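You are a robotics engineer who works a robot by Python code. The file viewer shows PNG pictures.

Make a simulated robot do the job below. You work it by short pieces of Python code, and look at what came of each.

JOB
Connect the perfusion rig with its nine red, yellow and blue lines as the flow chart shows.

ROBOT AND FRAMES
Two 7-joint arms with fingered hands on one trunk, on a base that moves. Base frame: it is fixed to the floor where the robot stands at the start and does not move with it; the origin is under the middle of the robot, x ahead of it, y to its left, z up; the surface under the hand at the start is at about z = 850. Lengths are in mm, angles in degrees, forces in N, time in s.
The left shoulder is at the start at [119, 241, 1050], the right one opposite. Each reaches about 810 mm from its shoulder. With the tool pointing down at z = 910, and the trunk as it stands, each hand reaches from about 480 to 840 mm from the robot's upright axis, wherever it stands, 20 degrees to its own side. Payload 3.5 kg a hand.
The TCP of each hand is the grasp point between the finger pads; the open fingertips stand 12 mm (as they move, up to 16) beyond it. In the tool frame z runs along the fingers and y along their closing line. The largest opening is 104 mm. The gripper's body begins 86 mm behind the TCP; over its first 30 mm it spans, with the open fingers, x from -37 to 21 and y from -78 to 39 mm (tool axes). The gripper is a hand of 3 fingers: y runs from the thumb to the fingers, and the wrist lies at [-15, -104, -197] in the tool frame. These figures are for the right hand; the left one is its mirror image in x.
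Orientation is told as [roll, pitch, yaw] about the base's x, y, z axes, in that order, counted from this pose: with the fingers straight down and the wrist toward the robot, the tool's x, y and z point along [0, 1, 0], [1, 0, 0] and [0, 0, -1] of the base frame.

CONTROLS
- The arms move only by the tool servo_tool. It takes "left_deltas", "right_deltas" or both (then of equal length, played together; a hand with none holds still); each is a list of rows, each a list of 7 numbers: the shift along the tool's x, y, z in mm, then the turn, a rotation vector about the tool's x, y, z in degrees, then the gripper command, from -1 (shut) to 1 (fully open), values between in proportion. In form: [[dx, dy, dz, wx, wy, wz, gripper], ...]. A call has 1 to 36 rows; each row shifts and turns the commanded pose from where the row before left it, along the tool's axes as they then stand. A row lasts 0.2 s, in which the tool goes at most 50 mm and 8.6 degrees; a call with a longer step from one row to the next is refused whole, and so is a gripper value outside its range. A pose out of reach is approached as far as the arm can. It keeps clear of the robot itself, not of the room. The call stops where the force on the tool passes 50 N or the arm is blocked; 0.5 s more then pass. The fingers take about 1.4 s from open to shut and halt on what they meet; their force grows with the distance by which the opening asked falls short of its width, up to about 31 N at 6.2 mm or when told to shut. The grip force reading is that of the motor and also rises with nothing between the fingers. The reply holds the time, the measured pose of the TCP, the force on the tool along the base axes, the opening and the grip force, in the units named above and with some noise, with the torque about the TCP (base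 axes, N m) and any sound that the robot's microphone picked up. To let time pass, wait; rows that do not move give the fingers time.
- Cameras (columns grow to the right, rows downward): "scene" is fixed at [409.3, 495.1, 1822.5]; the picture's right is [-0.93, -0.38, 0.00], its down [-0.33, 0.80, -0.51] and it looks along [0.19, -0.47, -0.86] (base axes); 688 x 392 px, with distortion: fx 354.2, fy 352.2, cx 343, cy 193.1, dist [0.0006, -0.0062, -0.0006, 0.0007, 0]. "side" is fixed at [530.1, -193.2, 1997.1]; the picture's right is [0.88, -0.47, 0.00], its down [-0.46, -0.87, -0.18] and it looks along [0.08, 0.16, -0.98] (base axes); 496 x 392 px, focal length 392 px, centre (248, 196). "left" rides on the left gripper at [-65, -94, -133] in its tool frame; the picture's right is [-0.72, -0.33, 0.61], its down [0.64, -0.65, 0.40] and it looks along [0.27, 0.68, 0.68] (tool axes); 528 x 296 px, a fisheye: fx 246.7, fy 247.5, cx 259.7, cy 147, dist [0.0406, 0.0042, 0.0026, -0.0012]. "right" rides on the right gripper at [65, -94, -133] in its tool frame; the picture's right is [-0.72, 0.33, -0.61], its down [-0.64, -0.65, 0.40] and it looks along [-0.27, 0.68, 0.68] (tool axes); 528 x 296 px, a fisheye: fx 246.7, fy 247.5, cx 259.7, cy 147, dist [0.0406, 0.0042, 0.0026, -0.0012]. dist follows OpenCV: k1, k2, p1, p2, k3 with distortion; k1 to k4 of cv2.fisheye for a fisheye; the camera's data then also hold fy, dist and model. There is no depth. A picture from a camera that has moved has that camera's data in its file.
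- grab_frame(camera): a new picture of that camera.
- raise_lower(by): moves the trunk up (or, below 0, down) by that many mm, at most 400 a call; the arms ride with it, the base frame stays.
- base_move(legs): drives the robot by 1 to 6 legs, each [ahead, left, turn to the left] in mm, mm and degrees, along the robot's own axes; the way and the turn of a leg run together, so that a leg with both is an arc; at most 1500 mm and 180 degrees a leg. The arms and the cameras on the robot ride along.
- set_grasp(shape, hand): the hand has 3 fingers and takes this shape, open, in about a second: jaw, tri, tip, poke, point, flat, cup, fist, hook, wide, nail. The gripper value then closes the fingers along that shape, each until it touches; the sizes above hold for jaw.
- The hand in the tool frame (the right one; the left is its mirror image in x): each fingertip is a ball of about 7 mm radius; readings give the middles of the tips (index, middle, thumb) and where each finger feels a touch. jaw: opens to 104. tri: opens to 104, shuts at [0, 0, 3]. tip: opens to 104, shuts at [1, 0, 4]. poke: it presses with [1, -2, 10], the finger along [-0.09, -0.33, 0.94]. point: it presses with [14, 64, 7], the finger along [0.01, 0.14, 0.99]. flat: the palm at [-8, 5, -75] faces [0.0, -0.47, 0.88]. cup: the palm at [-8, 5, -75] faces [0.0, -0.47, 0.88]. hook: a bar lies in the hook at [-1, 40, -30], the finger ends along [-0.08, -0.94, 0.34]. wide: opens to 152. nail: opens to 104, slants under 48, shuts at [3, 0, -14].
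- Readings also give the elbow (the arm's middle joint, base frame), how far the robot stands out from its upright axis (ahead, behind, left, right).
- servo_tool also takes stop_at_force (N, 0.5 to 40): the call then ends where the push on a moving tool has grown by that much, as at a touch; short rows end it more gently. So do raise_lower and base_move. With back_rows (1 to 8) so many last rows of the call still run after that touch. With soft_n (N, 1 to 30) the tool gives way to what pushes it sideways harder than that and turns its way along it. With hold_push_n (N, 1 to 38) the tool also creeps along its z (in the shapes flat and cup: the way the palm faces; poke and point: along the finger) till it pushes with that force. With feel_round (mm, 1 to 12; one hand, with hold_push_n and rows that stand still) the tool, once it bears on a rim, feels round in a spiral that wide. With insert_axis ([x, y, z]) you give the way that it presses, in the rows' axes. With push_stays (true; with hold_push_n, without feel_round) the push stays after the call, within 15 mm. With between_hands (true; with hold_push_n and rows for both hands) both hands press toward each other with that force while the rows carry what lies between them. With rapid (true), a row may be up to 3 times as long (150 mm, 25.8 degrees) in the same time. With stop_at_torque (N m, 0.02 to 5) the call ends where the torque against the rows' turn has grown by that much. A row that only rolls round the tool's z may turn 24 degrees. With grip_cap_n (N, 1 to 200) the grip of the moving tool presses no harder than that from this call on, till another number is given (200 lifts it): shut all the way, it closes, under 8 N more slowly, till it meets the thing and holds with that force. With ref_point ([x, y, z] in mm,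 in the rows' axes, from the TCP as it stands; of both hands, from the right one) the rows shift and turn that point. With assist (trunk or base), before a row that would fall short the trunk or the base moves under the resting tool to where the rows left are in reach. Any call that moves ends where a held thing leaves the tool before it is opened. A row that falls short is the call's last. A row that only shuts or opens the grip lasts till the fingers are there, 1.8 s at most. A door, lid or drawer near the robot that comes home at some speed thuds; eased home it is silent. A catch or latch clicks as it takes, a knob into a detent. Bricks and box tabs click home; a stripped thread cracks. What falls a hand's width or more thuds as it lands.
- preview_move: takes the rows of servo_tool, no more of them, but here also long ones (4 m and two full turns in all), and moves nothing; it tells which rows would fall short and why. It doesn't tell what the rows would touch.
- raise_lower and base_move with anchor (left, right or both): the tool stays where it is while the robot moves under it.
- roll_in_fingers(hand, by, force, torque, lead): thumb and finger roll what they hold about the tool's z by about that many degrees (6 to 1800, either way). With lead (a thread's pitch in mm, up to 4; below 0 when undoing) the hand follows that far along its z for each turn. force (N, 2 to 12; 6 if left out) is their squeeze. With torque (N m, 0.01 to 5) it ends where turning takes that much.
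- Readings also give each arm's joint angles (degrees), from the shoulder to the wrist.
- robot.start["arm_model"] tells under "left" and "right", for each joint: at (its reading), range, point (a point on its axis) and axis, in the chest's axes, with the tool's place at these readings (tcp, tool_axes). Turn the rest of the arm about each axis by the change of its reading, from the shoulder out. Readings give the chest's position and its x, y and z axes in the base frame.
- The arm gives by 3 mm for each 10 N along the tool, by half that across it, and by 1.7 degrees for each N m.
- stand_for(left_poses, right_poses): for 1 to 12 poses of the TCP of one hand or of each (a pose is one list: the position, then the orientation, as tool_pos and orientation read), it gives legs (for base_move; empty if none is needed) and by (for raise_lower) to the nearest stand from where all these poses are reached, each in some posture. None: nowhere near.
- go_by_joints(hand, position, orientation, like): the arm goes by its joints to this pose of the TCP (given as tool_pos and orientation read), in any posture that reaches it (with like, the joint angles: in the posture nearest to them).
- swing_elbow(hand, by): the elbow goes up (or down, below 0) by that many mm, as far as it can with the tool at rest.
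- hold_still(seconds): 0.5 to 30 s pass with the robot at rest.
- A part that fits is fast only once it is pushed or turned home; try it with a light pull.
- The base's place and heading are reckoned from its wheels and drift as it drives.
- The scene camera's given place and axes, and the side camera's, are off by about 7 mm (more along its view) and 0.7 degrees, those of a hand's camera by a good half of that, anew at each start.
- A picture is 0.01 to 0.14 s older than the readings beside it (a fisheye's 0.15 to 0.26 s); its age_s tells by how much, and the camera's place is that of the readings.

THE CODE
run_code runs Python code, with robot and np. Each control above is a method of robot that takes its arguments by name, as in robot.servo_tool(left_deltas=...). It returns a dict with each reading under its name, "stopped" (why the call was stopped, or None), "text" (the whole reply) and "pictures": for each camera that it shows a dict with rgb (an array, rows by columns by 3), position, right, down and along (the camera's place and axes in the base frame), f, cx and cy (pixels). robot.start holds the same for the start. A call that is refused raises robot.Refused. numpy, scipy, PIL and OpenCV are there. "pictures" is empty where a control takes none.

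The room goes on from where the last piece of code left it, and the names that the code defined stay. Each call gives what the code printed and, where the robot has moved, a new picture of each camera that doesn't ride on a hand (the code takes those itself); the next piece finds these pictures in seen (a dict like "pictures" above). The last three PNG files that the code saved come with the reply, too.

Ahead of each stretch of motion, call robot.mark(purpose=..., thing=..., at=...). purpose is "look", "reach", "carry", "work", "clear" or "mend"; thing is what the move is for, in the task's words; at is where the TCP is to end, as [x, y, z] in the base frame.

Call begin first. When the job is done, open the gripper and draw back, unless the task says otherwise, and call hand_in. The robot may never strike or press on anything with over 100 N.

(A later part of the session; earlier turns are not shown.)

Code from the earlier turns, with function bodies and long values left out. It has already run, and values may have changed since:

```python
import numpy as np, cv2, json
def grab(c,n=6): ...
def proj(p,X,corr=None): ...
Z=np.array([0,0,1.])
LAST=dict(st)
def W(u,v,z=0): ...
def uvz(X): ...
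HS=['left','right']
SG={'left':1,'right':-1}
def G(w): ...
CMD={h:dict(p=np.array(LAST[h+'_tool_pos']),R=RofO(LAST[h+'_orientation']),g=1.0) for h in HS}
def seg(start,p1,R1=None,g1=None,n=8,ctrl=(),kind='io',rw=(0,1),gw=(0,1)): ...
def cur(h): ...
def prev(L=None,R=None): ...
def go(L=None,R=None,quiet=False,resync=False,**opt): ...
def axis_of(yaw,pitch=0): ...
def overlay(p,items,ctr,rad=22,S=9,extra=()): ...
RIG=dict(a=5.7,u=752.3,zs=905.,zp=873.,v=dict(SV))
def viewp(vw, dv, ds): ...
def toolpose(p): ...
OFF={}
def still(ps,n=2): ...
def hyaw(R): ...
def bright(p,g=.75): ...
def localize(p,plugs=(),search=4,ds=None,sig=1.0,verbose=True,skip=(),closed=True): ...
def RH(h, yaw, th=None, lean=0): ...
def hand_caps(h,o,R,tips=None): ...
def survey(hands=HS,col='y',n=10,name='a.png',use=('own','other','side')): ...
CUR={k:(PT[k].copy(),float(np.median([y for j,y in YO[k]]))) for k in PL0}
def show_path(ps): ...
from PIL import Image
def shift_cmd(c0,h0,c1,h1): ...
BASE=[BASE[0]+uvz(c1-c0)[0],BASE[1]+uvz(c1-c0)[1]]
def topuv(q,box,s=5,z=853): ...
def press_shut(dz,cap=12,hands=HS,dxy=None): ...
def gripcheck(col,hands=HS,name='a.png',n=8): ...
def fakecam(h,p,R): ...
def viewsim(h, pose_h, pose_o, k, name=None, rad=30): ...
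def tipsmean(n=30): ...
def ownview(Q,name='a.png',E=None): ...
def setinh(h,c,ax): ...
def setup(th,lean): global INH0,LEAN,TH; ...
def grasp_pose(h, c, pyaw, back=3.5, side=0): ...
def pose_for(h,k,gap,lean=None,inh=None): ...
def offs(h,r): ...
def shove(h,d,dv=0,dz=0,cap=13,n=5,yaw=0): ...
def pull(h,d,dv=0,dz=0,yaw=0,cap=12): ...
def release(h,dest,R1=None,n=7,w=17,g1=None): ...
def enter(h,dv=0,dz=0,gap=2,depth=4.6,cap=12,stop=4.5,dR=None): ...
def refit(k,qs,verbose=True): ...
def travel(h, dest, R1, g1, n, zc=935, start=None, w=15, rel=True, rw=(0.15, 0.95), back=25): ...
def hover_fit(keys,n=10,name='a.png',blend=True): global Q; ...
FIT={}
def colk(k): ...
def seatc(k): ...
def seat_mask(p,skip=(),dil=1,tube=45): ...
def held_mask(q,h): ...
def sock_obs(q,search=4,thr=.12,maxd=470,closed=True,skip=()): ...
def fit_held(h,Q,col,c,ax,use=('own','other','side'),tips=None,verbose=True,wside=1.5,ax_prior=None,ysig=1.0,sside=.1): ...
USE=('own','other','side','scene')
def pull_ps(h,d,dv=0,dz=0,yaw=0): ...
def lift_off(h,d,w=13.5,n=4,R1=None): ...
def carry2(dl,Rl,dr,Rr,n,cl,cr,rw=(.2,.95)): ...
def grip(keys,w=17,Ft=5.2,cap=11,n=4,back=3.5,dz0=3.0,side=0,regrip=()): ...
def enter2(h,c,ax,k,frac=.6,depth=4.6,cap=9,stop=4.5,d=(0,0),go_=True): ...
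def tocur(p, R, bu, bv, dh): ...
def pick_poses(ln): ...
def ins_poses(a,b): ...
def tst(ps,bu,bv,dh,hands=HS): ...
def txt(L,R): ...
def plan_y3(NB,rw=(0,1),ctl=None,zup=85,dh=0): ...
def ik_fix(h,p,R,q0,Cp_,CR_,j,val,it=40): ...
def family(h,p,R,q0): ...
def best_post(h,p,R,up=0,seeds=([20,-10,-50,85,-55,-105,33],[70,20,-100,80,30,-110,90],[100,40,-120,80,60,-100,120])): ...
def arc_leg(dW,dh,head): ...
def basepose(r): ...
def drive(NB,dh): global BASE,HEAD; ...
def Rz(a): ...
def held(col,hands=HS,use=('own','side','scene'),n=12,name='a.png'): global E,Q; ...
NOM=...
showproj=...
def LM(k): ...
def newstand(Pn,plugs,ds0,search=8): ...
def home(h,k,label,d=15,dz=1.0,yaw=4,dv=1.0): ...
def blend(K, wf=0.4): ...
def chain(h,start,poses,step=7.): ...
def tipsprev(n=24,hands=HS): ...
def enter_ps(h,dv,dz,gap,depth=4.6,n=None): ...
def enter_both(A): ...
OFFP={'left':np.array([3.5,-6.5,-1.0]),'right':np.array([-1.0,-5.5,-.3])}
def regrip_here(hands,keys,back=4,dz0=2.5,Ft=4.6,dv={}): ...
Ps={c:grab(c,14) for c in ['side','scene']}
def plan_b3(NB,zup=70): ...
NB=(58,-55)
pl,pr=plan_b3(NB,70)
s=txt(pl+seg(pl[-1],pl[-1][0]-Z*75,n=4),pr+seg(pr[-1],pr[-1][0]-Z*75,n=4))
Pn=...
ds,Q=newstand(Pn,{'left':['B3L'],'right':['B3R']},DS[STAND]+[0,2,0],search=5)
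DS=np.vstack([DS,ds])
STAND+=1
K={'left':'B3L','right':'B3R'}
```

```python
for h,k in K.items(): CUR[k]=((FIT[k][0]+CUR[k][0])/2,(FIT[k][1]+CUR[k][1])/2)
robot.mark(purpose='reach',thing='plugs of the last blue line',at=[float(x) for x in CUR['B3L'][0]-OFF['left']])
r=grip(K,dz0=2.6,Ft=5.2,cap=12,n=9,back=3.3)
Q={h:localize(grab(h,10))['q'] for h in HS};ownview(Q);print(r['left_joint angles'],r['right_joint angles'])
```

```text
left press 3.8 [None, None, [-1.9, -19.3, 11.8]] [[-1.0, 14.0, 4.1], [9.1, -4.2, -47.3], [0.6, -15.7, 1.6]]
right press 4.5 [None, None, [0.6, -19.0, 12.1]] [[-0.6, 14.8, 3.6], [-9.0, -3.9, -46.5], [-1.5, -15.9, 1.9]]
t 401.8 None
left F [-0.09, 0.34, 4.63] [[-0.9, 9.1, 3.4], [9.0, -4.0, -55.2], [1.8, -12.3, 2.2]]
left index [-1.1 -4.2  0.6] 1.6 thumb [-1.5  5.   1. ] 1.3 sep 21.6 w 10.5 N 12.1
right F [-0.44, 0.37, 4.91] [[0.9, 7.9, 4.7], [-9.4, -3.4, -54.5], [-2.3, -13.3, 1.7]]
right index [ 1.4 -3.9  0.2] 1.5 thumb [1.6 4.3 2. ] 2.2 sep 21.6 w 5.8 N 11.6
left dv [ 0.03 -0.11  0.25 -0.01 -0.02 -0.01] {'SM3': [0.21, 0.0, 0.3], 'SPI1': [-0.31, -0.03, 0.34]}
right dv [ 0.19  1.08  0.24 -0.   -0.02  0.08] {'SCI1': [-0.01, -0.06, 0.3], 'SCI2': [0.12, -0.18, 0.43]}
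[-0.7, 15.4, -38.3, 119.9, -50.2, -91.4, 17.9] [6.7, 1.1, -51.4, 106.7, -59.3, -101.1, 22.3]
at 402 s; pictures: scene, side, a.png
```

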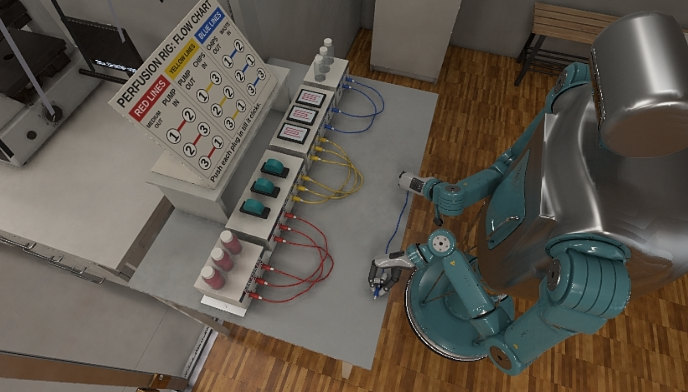

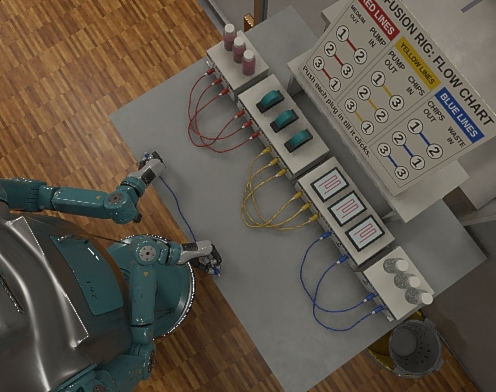

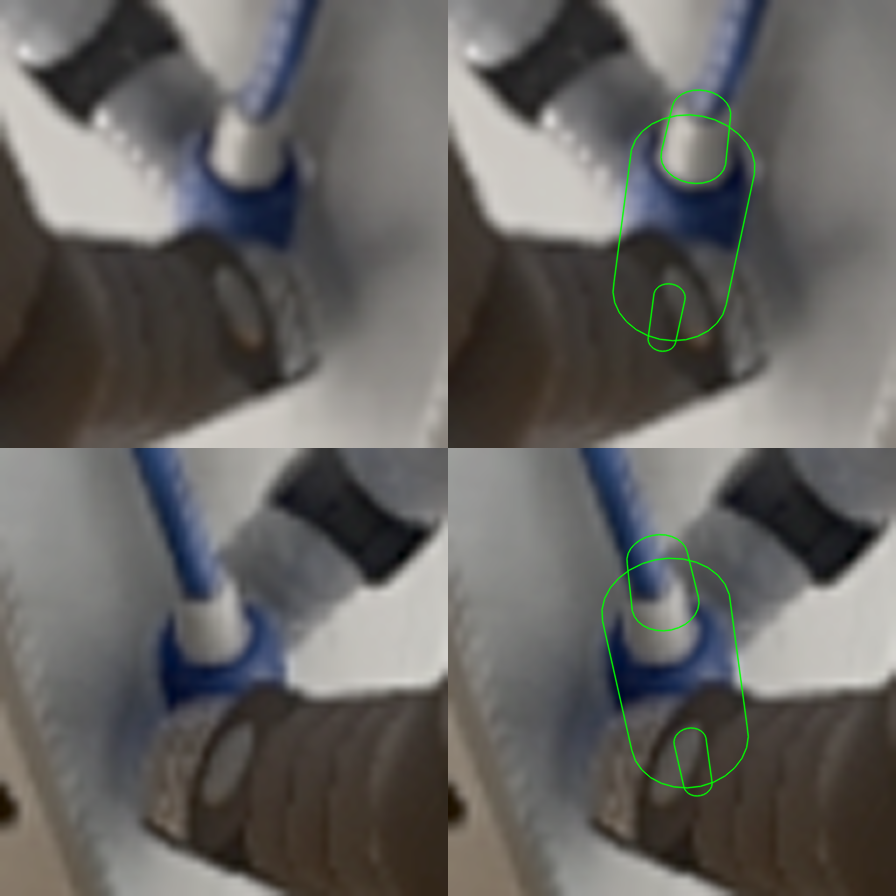

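```python
pL,RL,_=cur('left');pR,RR,_=cur('right');ps={}
for h,(p0,R0_),d in (('left',(pL,RL),W(52,-62,92)),('right',(pR,RR),W(62,-30,92))):
    ps[h]=still(seg(cur(h),p0+d,Rz(-18*SG[h])@R0_,None,10,[p0+W(3,-9*SG[h],55)],'io',(.25,1)),1)
print([int(np.linalg.norm(a[0]-b[0])) for a,b in zip(ps['left'],ps['right'])],np.linalg.norm(pL-pR))
TG={'left':'CO2','right':'W1'};NB=(139,-335)
ex={}
for h in HS:
    p1,R1=tocur(*pose_for(h,TG[h],8,lean=-10 if h=='left' else None),*NB,0);p2,R2=tocur(*pose_for(h,TG[h],-24,lean=-10 if h=='left' else None),*NB,0)
    a=ps[h]+seg(ps[h][-1],p1,R1,None,18);ex[h]=a+seg(a[-1],p2,Rz(-6*SG[h])@R2,None,3)
s=txt(ex['left'],ex['right']);print(s)
if s=='ok':
    robot.mark(purpose='carry',thing='blue line for CHIPS OUT 2 and WASTE IN 1',at=[float(x) for x in ps['left'][-1][0]])
    r=go(ps['left'],ps['right'],grip_cap_n=12)
    for h in HS: offs(h,r)
    if not r['stopped'] and all(r.get(h+'_touch') and r[h+'_touch'][0] and r[h+'_touch'][2] for h in HS):
        robot.mark(purpose='carry',thing='blue line for CHIPS OUT 2 and WASTE IN 1',at=[float(x) for x in ps['left'][-1][0]+W(NB[0]-BASE[0],NB[1]-BASE[1])])
        r=drive(NB,0)
        for h in HS: offs(h,r)
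        Pn={h:grab(h,10) for h in HS};LOOSE=[];showproj(Pn,DS[STAND]);ownview({h:viewp(dict(p=Pn[h]),np.zeros(6),DS[STAND]) for h in HS},'b.png')
```

```text
[383, 380, 377, 373, 369, 365, 361, 358, 355, 354, 354] 386.1781500552421
ok
t 404.6 stopped: None
  left [[466.9, 173.4, 951.5], [45.1, -4.7, -13.3], [-0.4, -0.4, 0.2], 9.7, 5.7]
  right [[507.5, -178.9, 951.1], [-45.0, -5.5, 23.3], [0.5, 0.3, 0.9], 5.3, 5.2]
  extra {'left_touch': [[-1.6, 5.0, 5.2], None, [0.0, -6.9, 4.3]], 'right_touch': [[1.6, 3.7, 5.1], None, [-0.6, -9.3, 4.9]], "left joints allow a turn about the tool's z of": [260.0, -60.0], "right joints allow a turn about the tool's z of": [60.0, -250.0]}
left index [-0.3 -5.5  1.4] 1.6 thumb [-2.3  5.3  2.5] 2.9 sep 23.1 w 9.7 N 5.7
right index [ 0.7 -4.2  0.4] 1.2 thumb [0.2 4.1 2.4] 1.4 sep 21.5 w 5.3 N 5.2
leg [  79.6 -269.9    0. ]
t 406.8 stopped: None
  left [[570.7, -85.4, 949.4], [45.1, -4.7, -13.2], [-0.1, -0.2, -0.4], 9.8, 5.4]
  right [[612.9, -437.7, 951.5], [-45.1, -5.4, 23.5], [0.1, -0.2, -0.4], 4.9, 5.4]
  extra {'left_touch': [[-1.7, 4.3, 4.4], None, [0.5, -6.7, 5.1]], 'right_touch': [[1.4, 3.8, 4.4], None, [-0.2, -8.5, 5.0]]}
base [ 136.9 -332.7] 5.97 [173.6, -315.7, 6.0] {'left': array([-1. ,  1.4, -1.5]), 'right': array([-1.6,  0.8,  0.8])}
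left index [-0.4 -6.2  0.6] 1.2 thumb [-1.8  5.5  3.3] 3.1 sep 23.1 w 9.8 N 5.4
right index [ 0.5 -4.1 -0.3] 0.5 thumb [1.9 5.4 1.6] 2.0 sep 22.0 w 4.9 N 5.4
at 407 s; pictures: scene, side, a.png, b.png
```

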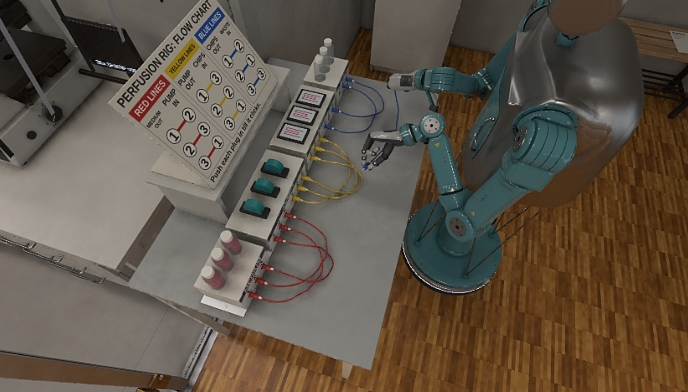

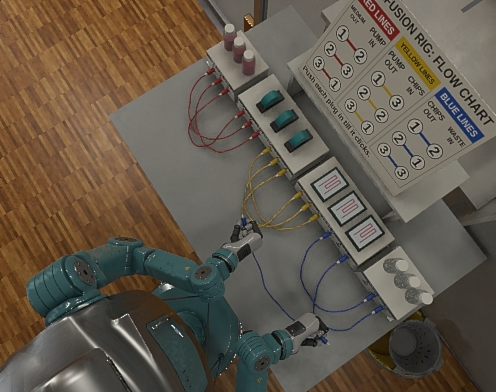

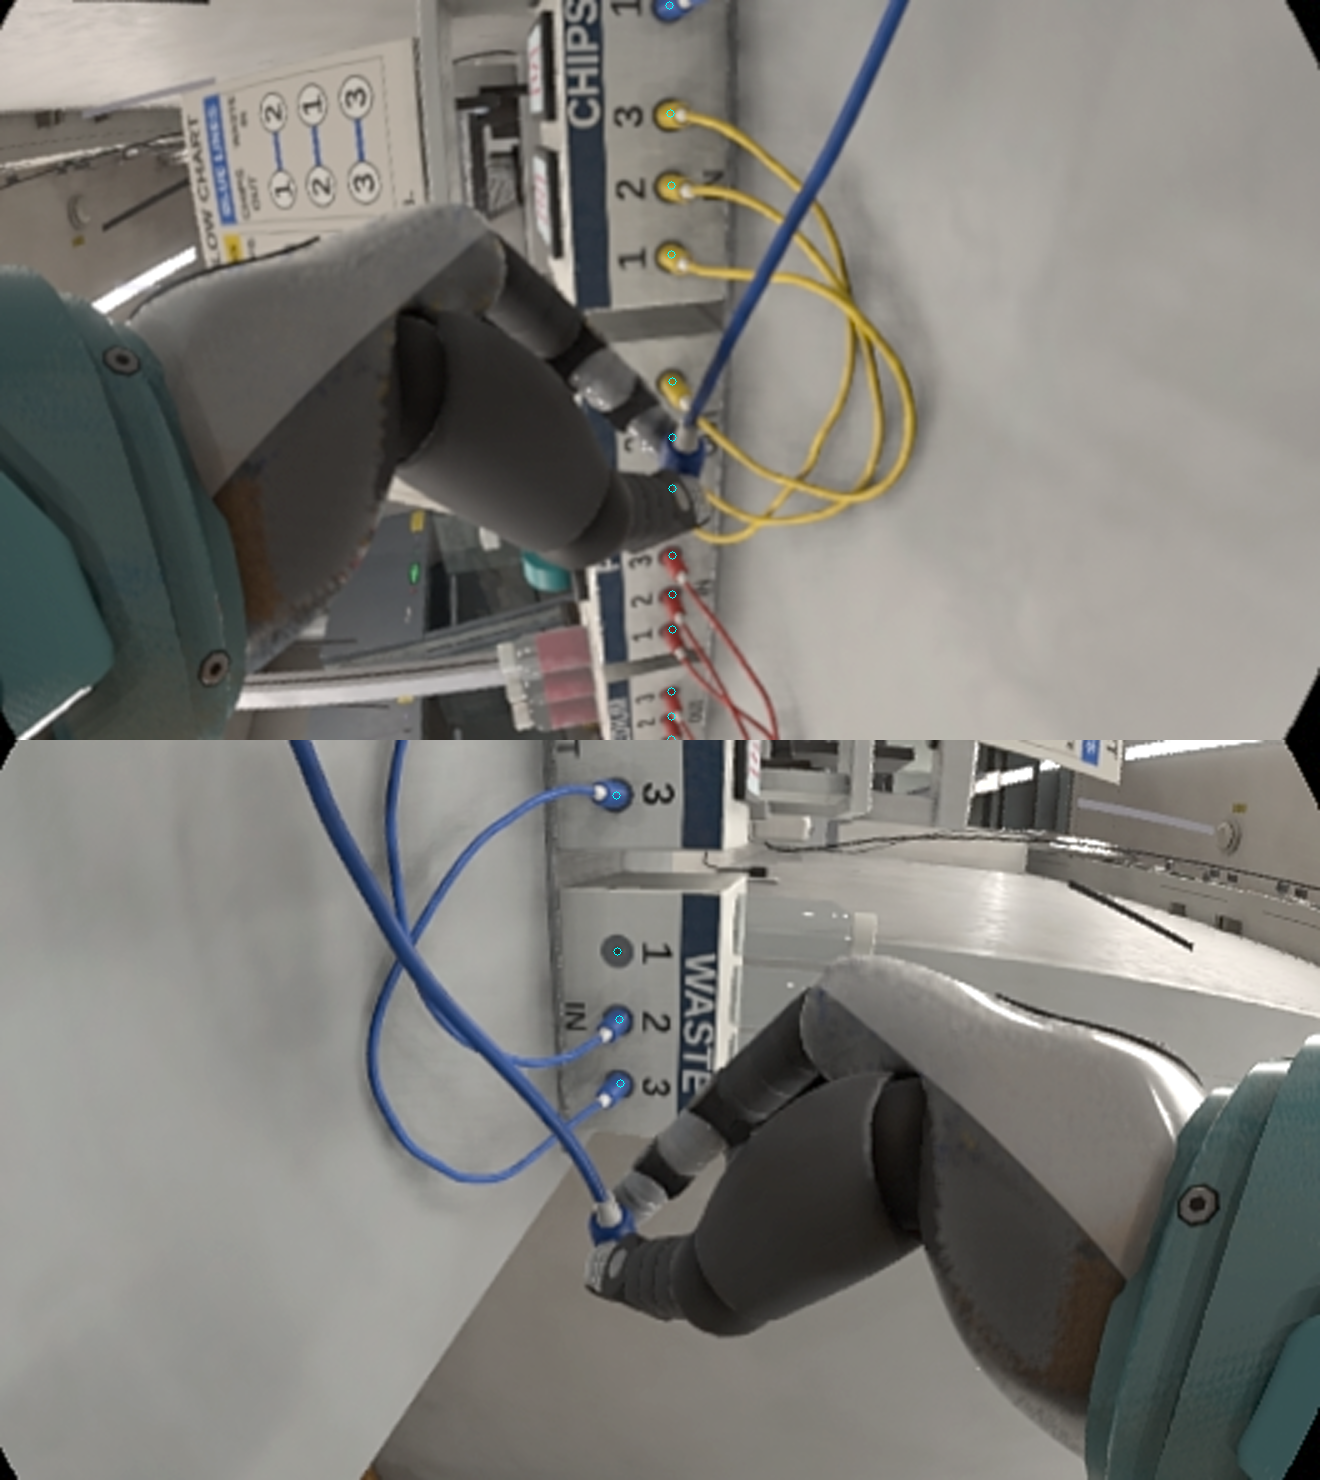

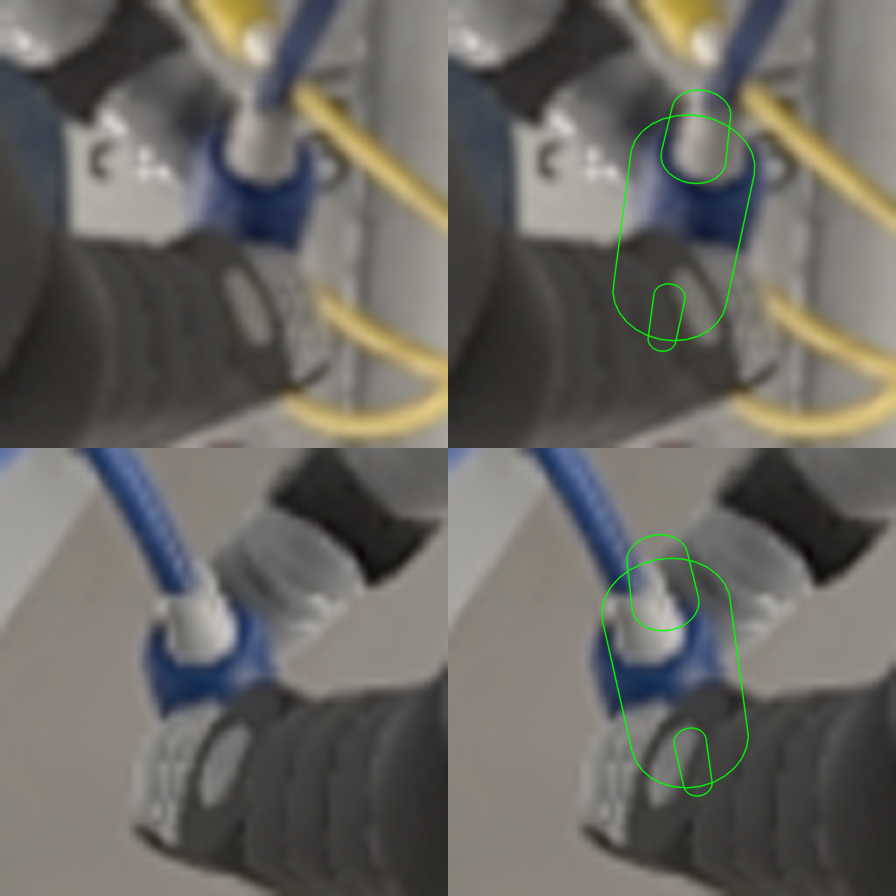

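```python
ds,Q=newstand(Pn,{},DS[STAND],search=4)
DS=np.vstack([DS,ds]);STAND+=1
for h in HS: OFF[h]=toolpose(Q[h])[0]-CMD[h]['p'];print(h,OFF[h].round(1),LAST[h+'_fingertips'])
INH={h:NOM[h] for h in HS};held('b',n=16)
tm=tipsprev(16)
```

```text
left dv [-1.18 -0.53 -1.48 -0.    0.01 -0.02] {'SPI3': [0.01, -0.11, 0.3], 'SCI1': [0.04, 0.27, 0.3], 'SCI2': [-0.27, 0.07, 0.3], 'SCI3': [0.24, -0.27, 0.3]}
right dv [-0.23 -0.05 -0.28 -0.04 -0.01  0.01] {'SCO3': [-0.7, 0.13, 0.3], 'W1': [0.33, -0.1, 0.16], 'SW2': [-0.42, 0.24, 0.3]}
ds [ 5.73  2.19 -0.63] dv [-0.2  -0.21 -1.1  -0.02  0.06 -0.02  0.16  0.2  -0.06 -0.02 -0.01  0.02] rms 0.83
left [ 6.3 -1.9 -1. ] [[-1.3, 10.5, 3.8], [7.5, -2.9, -58.4], [2.3, -12.2, 1.8]]
right [-3.  -2.4  0.8] [[0.9, 7.9, 4.7], [-9.1, -1.9, -58.0], [-2.1, -13.9, 3.4]]
left in tool [-0.5  0.2  4.7] yaw 67.7 pitch 1.9 tips above axis 2.0 along -0.7 e 1.69 ['own', 'side', 'scene'] shifts [ 0.82  1.04  0.13  0.07  0.02 -0.35]
    axis in tool [ 1.   2.6 -1.1]
right in tool [-3.6  0.1 11.3] yaw -70.4 pitch 0.5 tips above axis 2.8 along -7.3 e 0.56 ['own', 'side', 'scene'] shifts [-0.16  0.21  0.12 -0.14  0.    0.  ]
    axis in tool [-0.1  2.7 -0.2]
left 16 [[-0.16, 8.83, 5.35], [8.65, -4.3, -56.68], [2.8, -14.21, 3.46]] sd 0.46 last [[-1.3, 10.5, 3.8], [7.5, -2.9, -58.4], [2.3, -12.2, 1.8]]
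right 16 [[2.01, 7.59, 1.63], [-7.99, -3.52, -60.26], [-0.98, -14.45, 1.09]] sd 0.48 last [[0.9, 7.9, 4.7], [-9.1, -1.9, -58.0], [-2.1, -13.9, 3.4]]
at 407 s; pictures: scene, side, a.png
```

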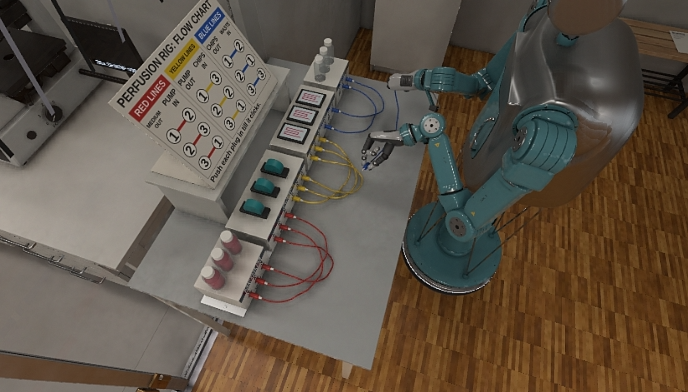

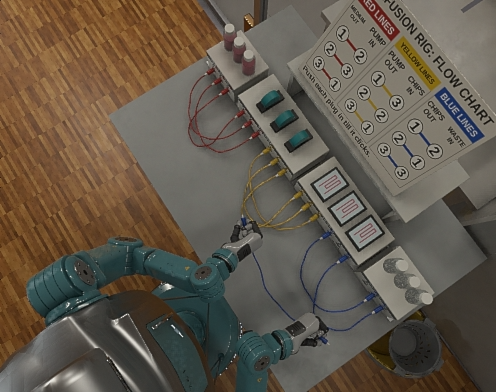

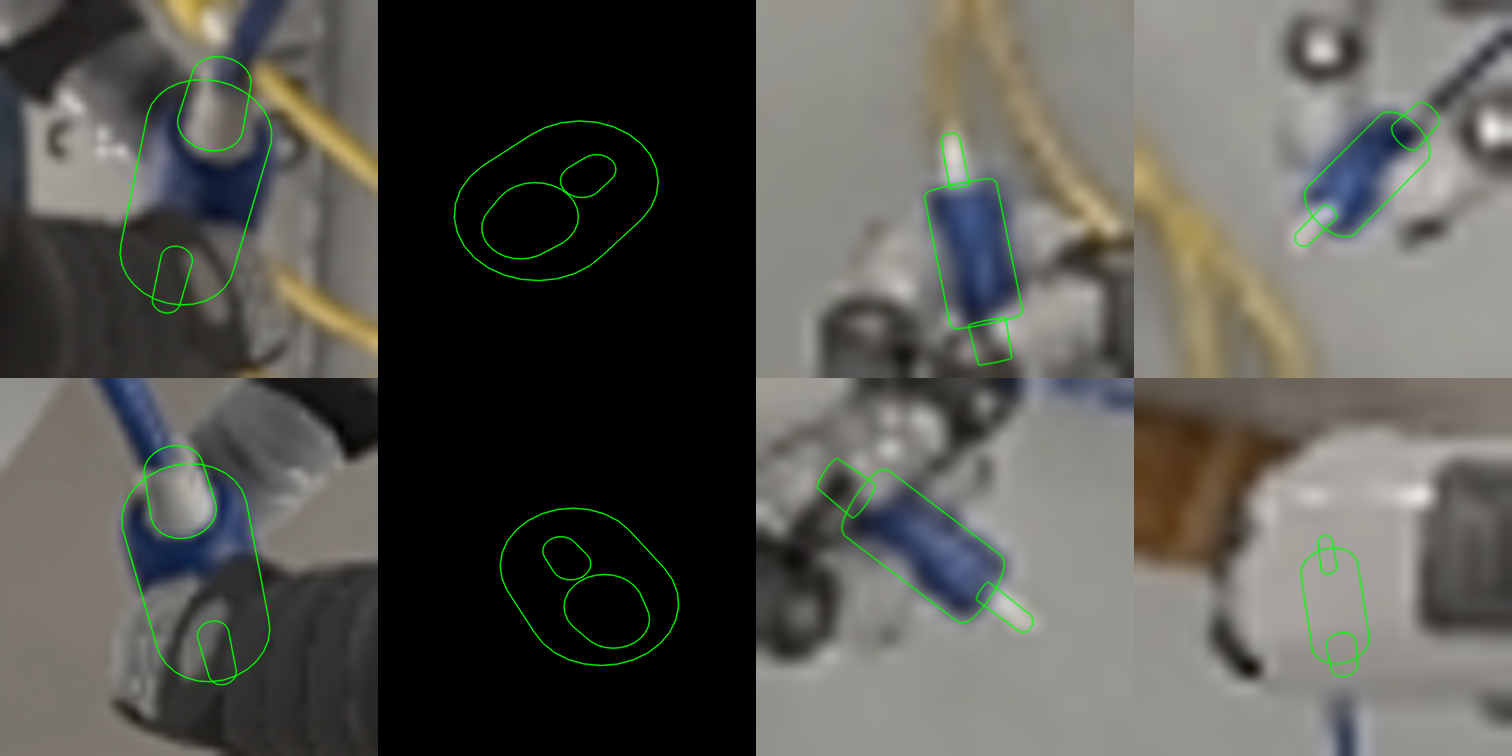

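```python
DS[STAND]=DS[STAND]+[0,-2.0,0]
INH={'left':(np.array([1.3,-.8,7.4]),NOM['left'][1]),'right':(np.array([-1.8,-1.5,8.2]),NOM['right'][1])}
OFFI={'left':np.array([5.5,-6.5,-0.9]),'right':np.array([0.2,-6.0,0.7])}
d={'left':pose_for('left','CO2',9,lean=-10),'right':pose_for('right','W1',9)};dl,dr=d['left'][0]-OFFI['left']+Z*18,d['right'][0]-OFFI['right']+Z*22
pL,pR=cur('left')[0],cur('right')[0]
pl,pr=carry2(dl,d['left'][1],dr,d['right'][1],19,[pL+W(50,-40,18),W(700,-320,975),dl+W(-6,0,30)],[pR+W(55,2,18),W(700,-470,975),dr+W(-6,0,30)],rw=(0,.88))
if txt(pl,pr)=='ok':
    robot.mark(purpose='carry',thing='blue line to CHIPS OUT 2 and WASTE IN 1',at=[float(x) for x in dl])
    r=go(pl,pr,grip_cap_n=12)
    for h in HS: offs(h,r)
    Pn={h:grab(h,10) for h in HS};ds,_=newstand(Pn,{},DS[STAND],search=5);DS[STAND]=ds
    Q,E,Ln=survey(HS,'b',n=14,use=USE);ownview(Q,'c.png')
```

```text
[[566, -150, 953, -16], [574, -157, 955, -19], [584, -168, 958, -22], [596, -181, 960, -26], [609, -196, 962, -30], [623, -214, 964, -35], [638, -233, 964, -40], [652, -253, 964, -45], [666, -271, 962, -51], [678, -287, 959, -56], [688, -301, 955, -62], [696, -312, 950, -67], [702, -321, 945, -72], [706, -326, 939, -77], [709, -330, 933, -81], [711, -332, 928, -84], [713, -333, 923, -84], [714, -333, 918, -84], [715, -333, 915, -84]]
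[[574, -498, 953, 25], [582, -497, 955, 28], [592, -496, 958, 32], [604, -494, 960, 36], [617, -492, 962, 40], [630, -488, 964, 45], [644, -485, 964, 51], [658, -481, 964, 56], [671, -477, 963, 61], [682, -473, 960, 67], [692, -469, 956, 73], [699, -466, 952, 78], [705, -463, 947, 83], [710, -461, 941, 88], [713, -460, 936, 93], [716, -459, 930, 96], [717, -458, 925, 96], [718, -458, 921, 96], [719, -458, 918, 96]]
spacing [348, 340, 328, 313, 295, 274, 251, 228, 205, 185, 167, 153, 142, 135, 130, 127, 125, 124, 124]
apex u [487, 488, 490, 493, 496, 501, 506, 512, 519, 525, 531, 536, 541, 544, 546, 548, 549, 550, 551]
left_deltas 21 max step 24.0 5.5
right_deltas 21 max step 14.5 5.6
every row is in reach
left fingertips at the last pose, as now bent (base frame): [[748.0, -267.0, 913.0], [708.0, -250.0, 960.0], [746.0, -244.0, 913.0]]
right fingertips at the last pose, as now bent (base frame): [[761.0, -371.0, 918.0], [725.0, -389.0, 967.0], [765.0, -393.0, 919.0]]
t 411.1 stopped: None
  left [[745.4, -259.0, 914.5], [45.3, -10.1, -84.4], [0.9, 0.6, -0.8], 9.3, 5.4]
  right [[758.0, -380.3, 920.6], [-45.7, -4.6, 96.4], [-0.6, -0.4, 0.4], 4.9, 5.7]
  extra {'left_mean force': [0.53, 0.23, -0.16], 'left_touch': [[-2.0, 5.4, 5.0], None, [0.4, -6.7, 3.9]], 'right_mean force': [-0.3, -0.02, -0.3], 'right_touch': [[2.1, 4.0, 5.3], None, [0.0, -7.8, 4.6]], "left joints allow a turn about the tool's z of": [220.0, -50.0], "right joints allow a turn about the tool's z of": [70.0, -220.0]}
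left index [-0.8 -3.7  0.7] 1.7 thumb [-1.2  5.4  1.5] 0.9 sep 21.5 w 9.3 N 5.4
right index [ 1.2 -3.9  0.6] 1.6 thumb [2.  4.7 1.1] 1.8 sep 20.6 w 4.9 N 5.7
left dv [ 1.85 -0.53  0.47  0.14  0.02 -0.04] {'SCO1': [-1.08, -0.37, 0.46], 'CO2': [0.03, 0.33, 0.27], 'W1': [0.08, -0.05, 0.13]}
right dv [ 2.34  0.53 -0.92  0.05  0.   -0.03] {'CO2': [0.19, 0.15, 0.32], 'SW2': [-0.1, -0.07, 0.3]}
ds [ 9.26  2.73 -0.88] dv [ 0.26 -0.4   0.1   0.07  0.01 -0.02 -0.13  0.51 -0.47  0.01  0.01 -0.  ] rms 0.68
left dv [ 0.32 -0.41  0.14  0.08  0.01 -0.03] {'SCO1': [-1.02, -0.46, 0.46], 'CO2': [0.09, 0.26, 0.27], 'W1': [0.05, -0.03, 0.12]}
right dv [-0.26  0.47 -0.41  0.05  0.02 -0.01] {'CO2': [-0.05, 0.15, 0.33], 'SCO3': [0.27, -0.01, 0.3], 'SW2': [-0.17, -0.1, 0.3]}
left rigid prediction [-8.1 -1.  18.4]
left in tool [-1.6 -1.6  5.3] yaw -2.1 pitch 3.7 tips above axis 2.6 along 0.1 e 1.11 ['own', 'other', 'side', 'scene'] shifts [ 1.19 -0.63  0.1  -0.01  0.06  0.02 -0.06 -0.23]
   tip-socket CO2 [-11.7  -0.7  19. ] off [ 6.4 -6.9 -0.6]
right rigid prediction [-8.   0.8 24. ]
right in tool [-2.1 -1.4  9.2] yaw 0.6 pitch 6.0 tips above axis 2.8 along -4.5 e 1.09 ['own', 'other', 'side', 'scene'] shifts [ 0.27  0.37  0.02  0.06 -0.04  0.16 -0.    0.04]
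   tip-socket W1 [-7.2  1.3 25.5] off [ 1.  -4.9  2.3]
at 411 s; pictures: scene, side, a.png, c.png
```

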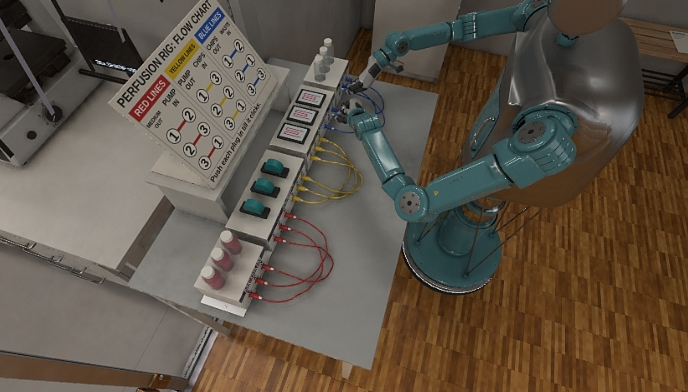

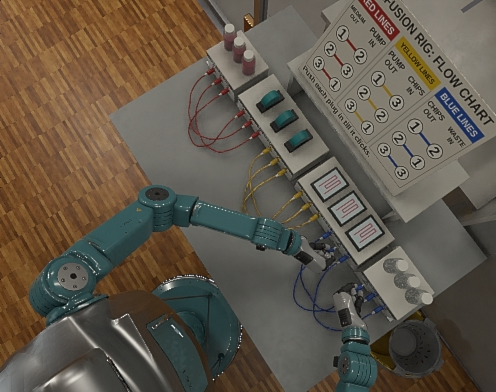

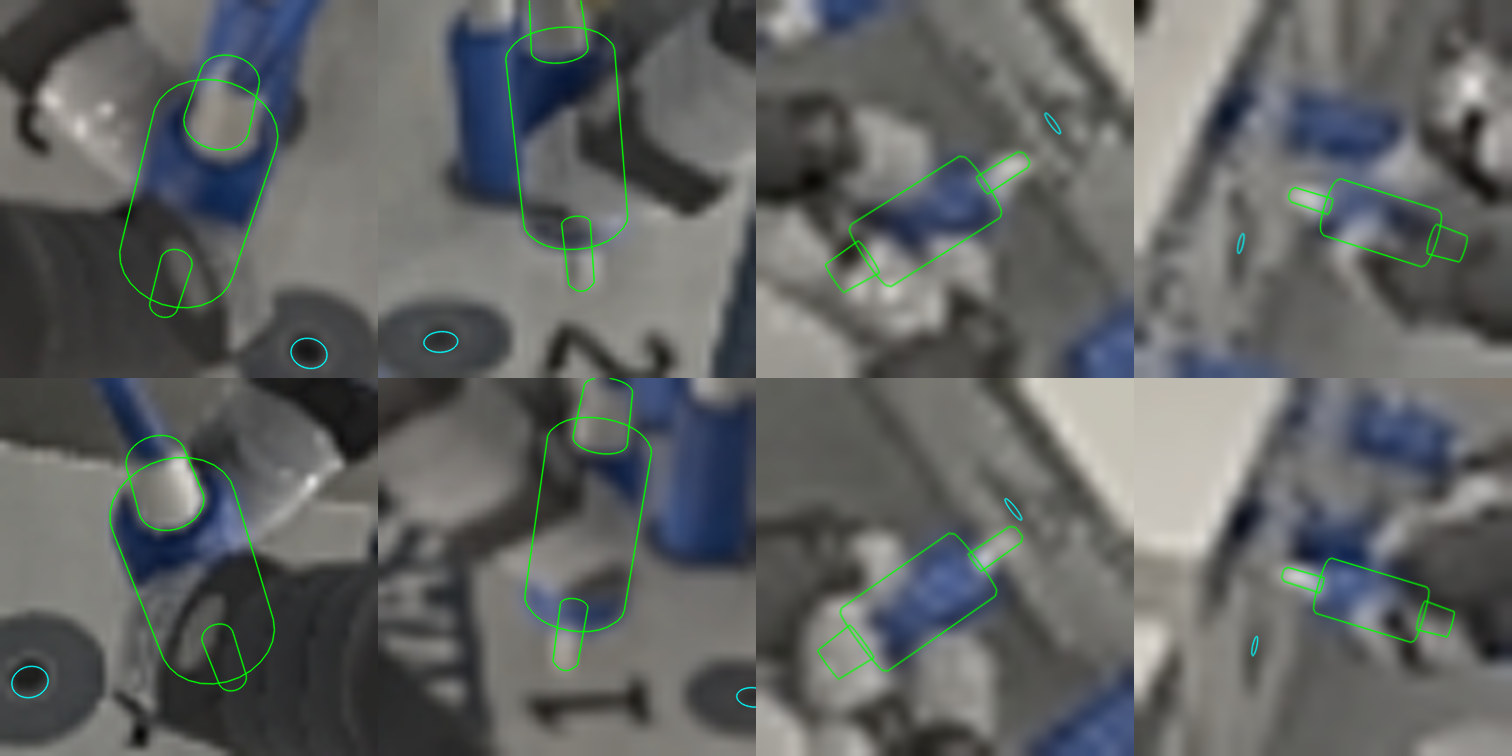

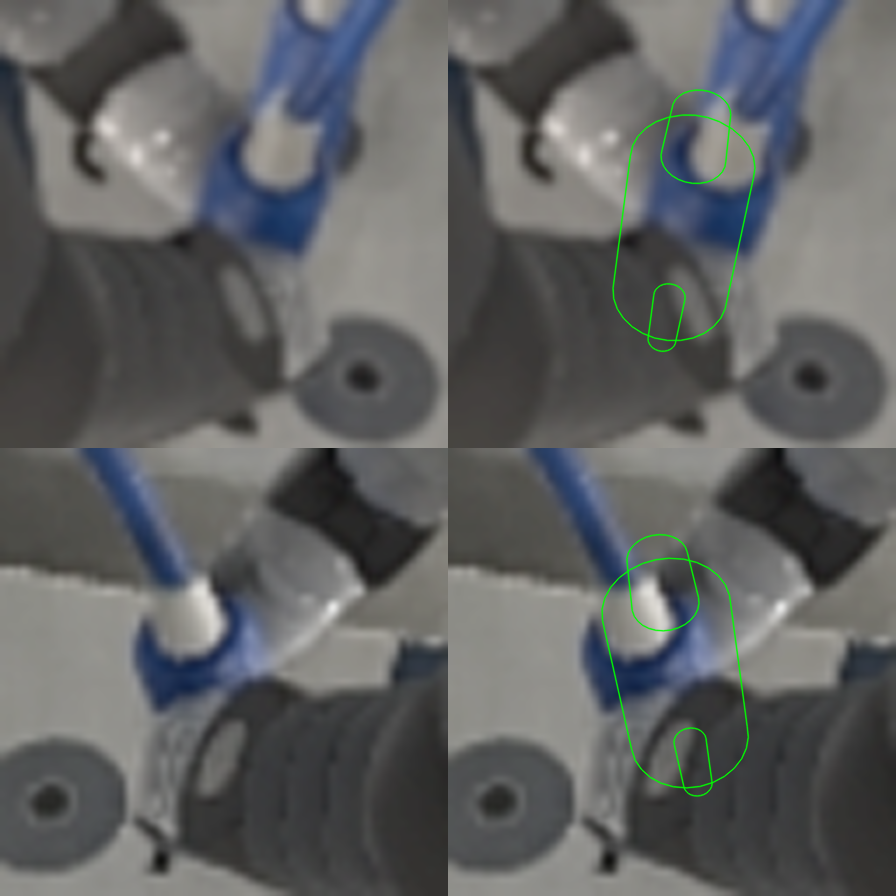

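```python
tb={'CO1':[(724,-300,891.6),(700,-303,887),(680,-310,879),(660,-322,868),(640,-338,858),(620,-365,853)],
    'CO3':[(724,-380,891.6),(700,-381,887),(680,-384,879),(660,-391,868),(640,-403,858)],
    'W2':[(724,-505,891.6),(700,-503,887),(680,-499,879),(660,-492,868),(640,-480,858)]}
TB={k:np.concatenate([np.linspace(W(*a),W(*b),8) for a,b in zip(v[:-1],v[1:])]) for k,v in tb.items()}
def segd(P,a,b):
    d=b-a;t=np.clip((P-a)@d/max(d@d,1e-9),0,1);return np.linalg.norm(P-a-t[:,None]*d,axis=1).min()
def clr(h,u,v,dy=0):
    gp,gR=grasp_pose(h,W(u,v,RIG['zp']),RIG['a']+dy,back=4.5);cp=hand_caps(h,gp,gR,[[0,14,4],[8*SG[h],-4,-48],[0,-15,3]])
    return {k:{n:round(min(segd(P,np.array(c[0]),np.array(c[1]))-c[2]-2 for c in cs),0) for n,cs in cp.items()} for k,P in TB.items() if min(abs(uvz(P[0])[1]-v),99)<90}
for u in (722,730):
    for v in (-340,-346,-352): print('left',u,v,clr('left',u,v))
for v in (-465,-455,-448): print('right',v,clr('right',724,v))
Image.fromarray(np.vstack([topuv(Q[c],(540,770,-600,-200),3.5,855) for c in ['side','scene']])).save('a.png')
```

```text
left 722 -340 {'CO1': {'index': np.float64(43.0), 'thumb': np.float64(-8.0), 'mid': np.float64(30.0)}, 'CO3': {'index': np.float64(-1.0), 'thumb': np.float64(55.0), 'mid': np.float64(-1.0)}}
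left 722 -346 {'CO1': {'index': np.float64(48.0), 'thumb': np.float64(-3.0), 'mid': np.float64(36.0)}, 'CO3': {'index': np.float64(-7.0), 'thumb': np.float64(49.0), 'mid': np.float64(-3.0)}}
left 722 -352 {'CO1': {'index': np.float64(52.0), 'thumb': np.float64(2.0), 'mid': np.float64(41.0)}, 'CO3': {'index': np.float64(-11.0), 'thumb': np.float64(44.0), 'mid': np.float64(-4.0)}}
left 730 -340 {'CO1': {'index': np.float64(46.0), 'thumb': np.float64(-7.0), 'mid': np.float64(32.0)}, 'CO3': {'index': np.float64(-1.0), 'thumb': np.float64(55.0), 'mid': np.float64(-3.0)}}
left 730 -346 {'CO1': {'index': np.float64(51.0), 'thumb': np.float64(-2.0), 'mid': np.float64(38.0)}, 'CO3': {'index': np.float64(-7.0), 'thumb': np.float64(49.0), 'mid': np.float64(-5.0)}}
left 730 -352 {'CO1': {'index': np.float64(55.0), 'thumb': np.float64(3.0), 'mid': np.float64(43.0)}, 'CO3': {'index': np.float64(-11.0), 'thumb': np.float64(44.0), 'mid': np.float64(-5.0)}}
right -465 {'CO3': {'index': np.float64(38.0), 'thumb': np.float64(96.0), 'mid': np.float64(38.0)}, 'W2': {'index': np.float64(52.0), 'thumb': np.float64(-5.0), 'mid': np.float64(33.0)}}
right -455 {'CO3': {'index': np.float64(29.0), 'thumb': np.float64(86.0), 'mid': np.float64(29.0)}, 'W2': {'index': np.float64(60.0), 'thumb': np.float64(4.0), 'mid': np.float64(42.0)}}
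right -448 {'CO3': {'index': np.float64(22.0), 'thumb': np.float64(80.0), 'mid': np.float64(22.0)}, 'W2': {'index': np.float64(66.0), 'thumb': np.float64(10.0), 'mid': np.float64(49.0)}}
at 411 s; pictures: a.png
```

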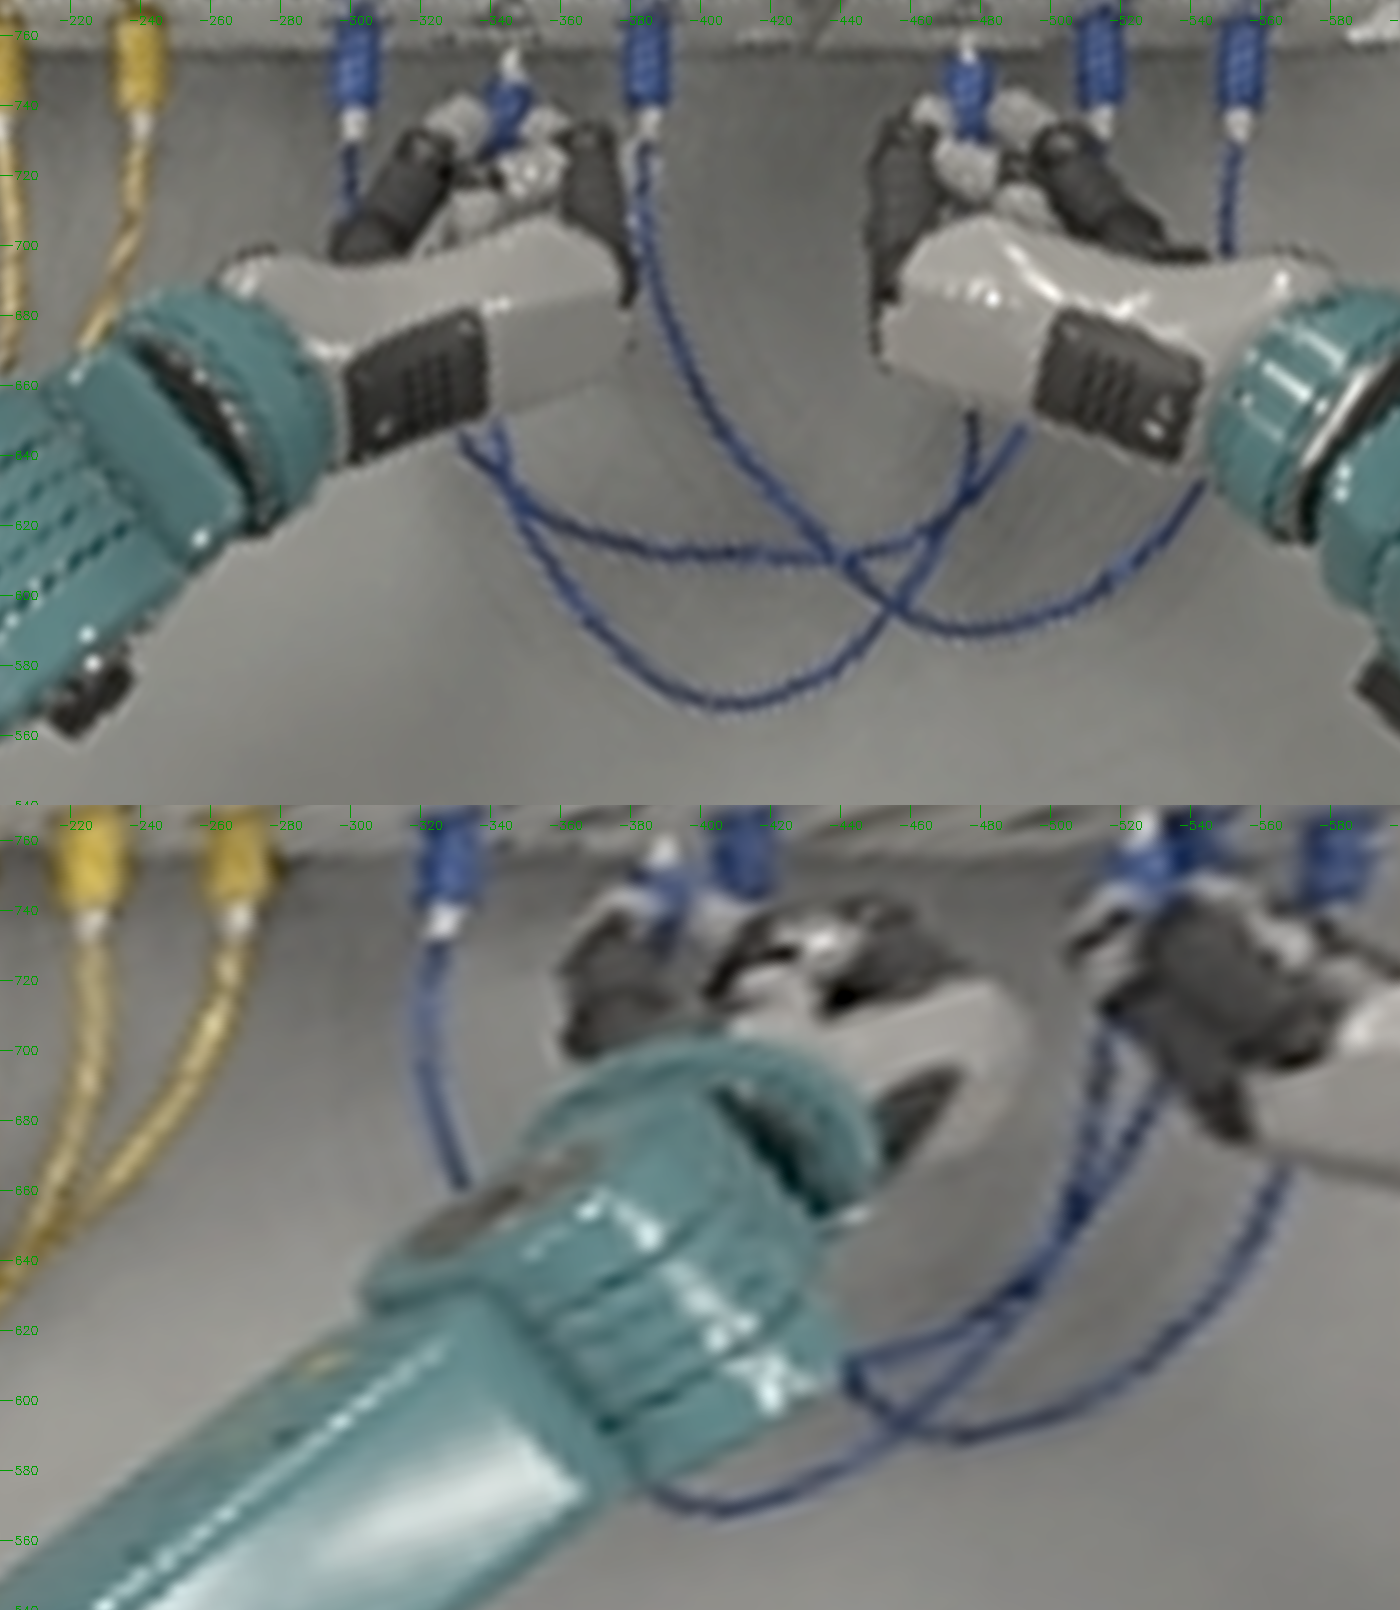

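```python
hands=HS;keys={'left':'B3L','right':'B3R'};tg={'left':(717,-342),'right':(720,-456)};ps={}
for h in hands:
    c,ax=E[h];o,R=toolpose(Q[h]);yaw=np.degrees(np.arctan2(ax[1],ax[0]));c1=W(*tg[h],RIG['zp']-0.3)
    Rt=RH(h,hyaw(CMD[h]['R']),lean=LEAN);dR=Rt@CMD[h]['R'].T
    t=CMD[h]['p']+(c1-dR@(c-o)-o);c0=t.copy();c0[2]=CMD[h]['p'][2]-8;ps[h]=seg(cur(h),t,Rt,None,7,[c0],'io',(.4,1));c1[2]=RIG['zp'];CUR[keys[h]]=(c1,yaw);show_path(ps[h])
s=txt(ps['left'],ps['right']);print(s)
if s=='ok':
    robot.mark(purpose='mend',thing='plugs that sit too low in the fingers',at=[float(x) for x in ps['left'][-1][0]])
    r=go(ps['left'],ps['right'],quiet=True,grip_cap_n=12);print(r['stopped'],[(h,r[h+'_wrist_force'],r.get(h+'_touch')) for h in hands])
    if not r['stopped'] and all(np.linalg.norm(r[h+'_wrist_force'])<4 for h in HS):
        r=grip(keys,dz0=2.6,Ft=4.7,cap=12,regrip=hands,back=4.8)
    Q={h:localize(grab(h,10))['q'] for h in HS};ownview(Q)
```

```text
[[714, -334, 913, -84], [712, -334, 909, -84], [711, -335, 902, -84], [710, -335, 893, -84], [709, -335, 881, -84], [709, -336, 870, -84], [709, -336, 862, -84]]
[[718, -457, 916, 96], [716, -455, 911, 96], [714, -453, 904, 96], [713, -451, 893, 96], [712, -450, 881, 96], [712, -450, 868, 96], [711, -450, 859, 96]]
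ok
None [('left', [-0.6, -0.3, 1.3], [[-2.0, 5.1, 4.9], None, [0.2, -6.9, 3.6]]), ('right', [0.6, -0.1, 0.2], [[1.8, 4.0, 4.6], None, [-0.3, -8.3, 4.9]])]
left press 4.39 [None, None, [-2.4, -17.2, 12.3]] [[-0.8, 13.8, 4.2], [9.3, -2.9, -47.1], [1.2, -15.1, 2.5]]
right press 4.04 [None, None, [2.0, -17.9, 12.7]] [[0.9, 14.6, 4.0], [-8.0, -2.4, -47.3], [-0.8, -15.2, 3.4]]
t 417.3 None
left F [0.02, 0.59, 4.13] [[-0.9, 10.2, 4.7], [8.3, -3.9, -54.8], [2.3, -11.1, 2.8]]
left index [-0.4 -3.2  1.3] 1.4 thumb [-0.3  4.5  1.7] 1.0 sep 21.6 w 2.2 N 12.1
right F [0.93, -0.41, 3.03] [[1.9, 10.1, 3.7], [-7.6, -2.4, -54.1], [-1.6, -11.1, 2.0]]
right index [-0.3 -3.5  0.3] 0.3 thumb [0.3 5.5 2.7] 1.6 sep 21.6 w 8.8 N 12.2
left dv [ 0.38 -1.43  0.41  0.02 -0.   -0.01] {'SCO1': [-1.25, -0.66, 0.43], 'CO2': [0.29, 0.18, 0.25]}
right dv [-0.37  0.58 -0.27 -0.    0.01  0.02] {'W1': [-0.01, -0.06, 0.34]}
at 417 s; pictures: scene, side, a.png
```

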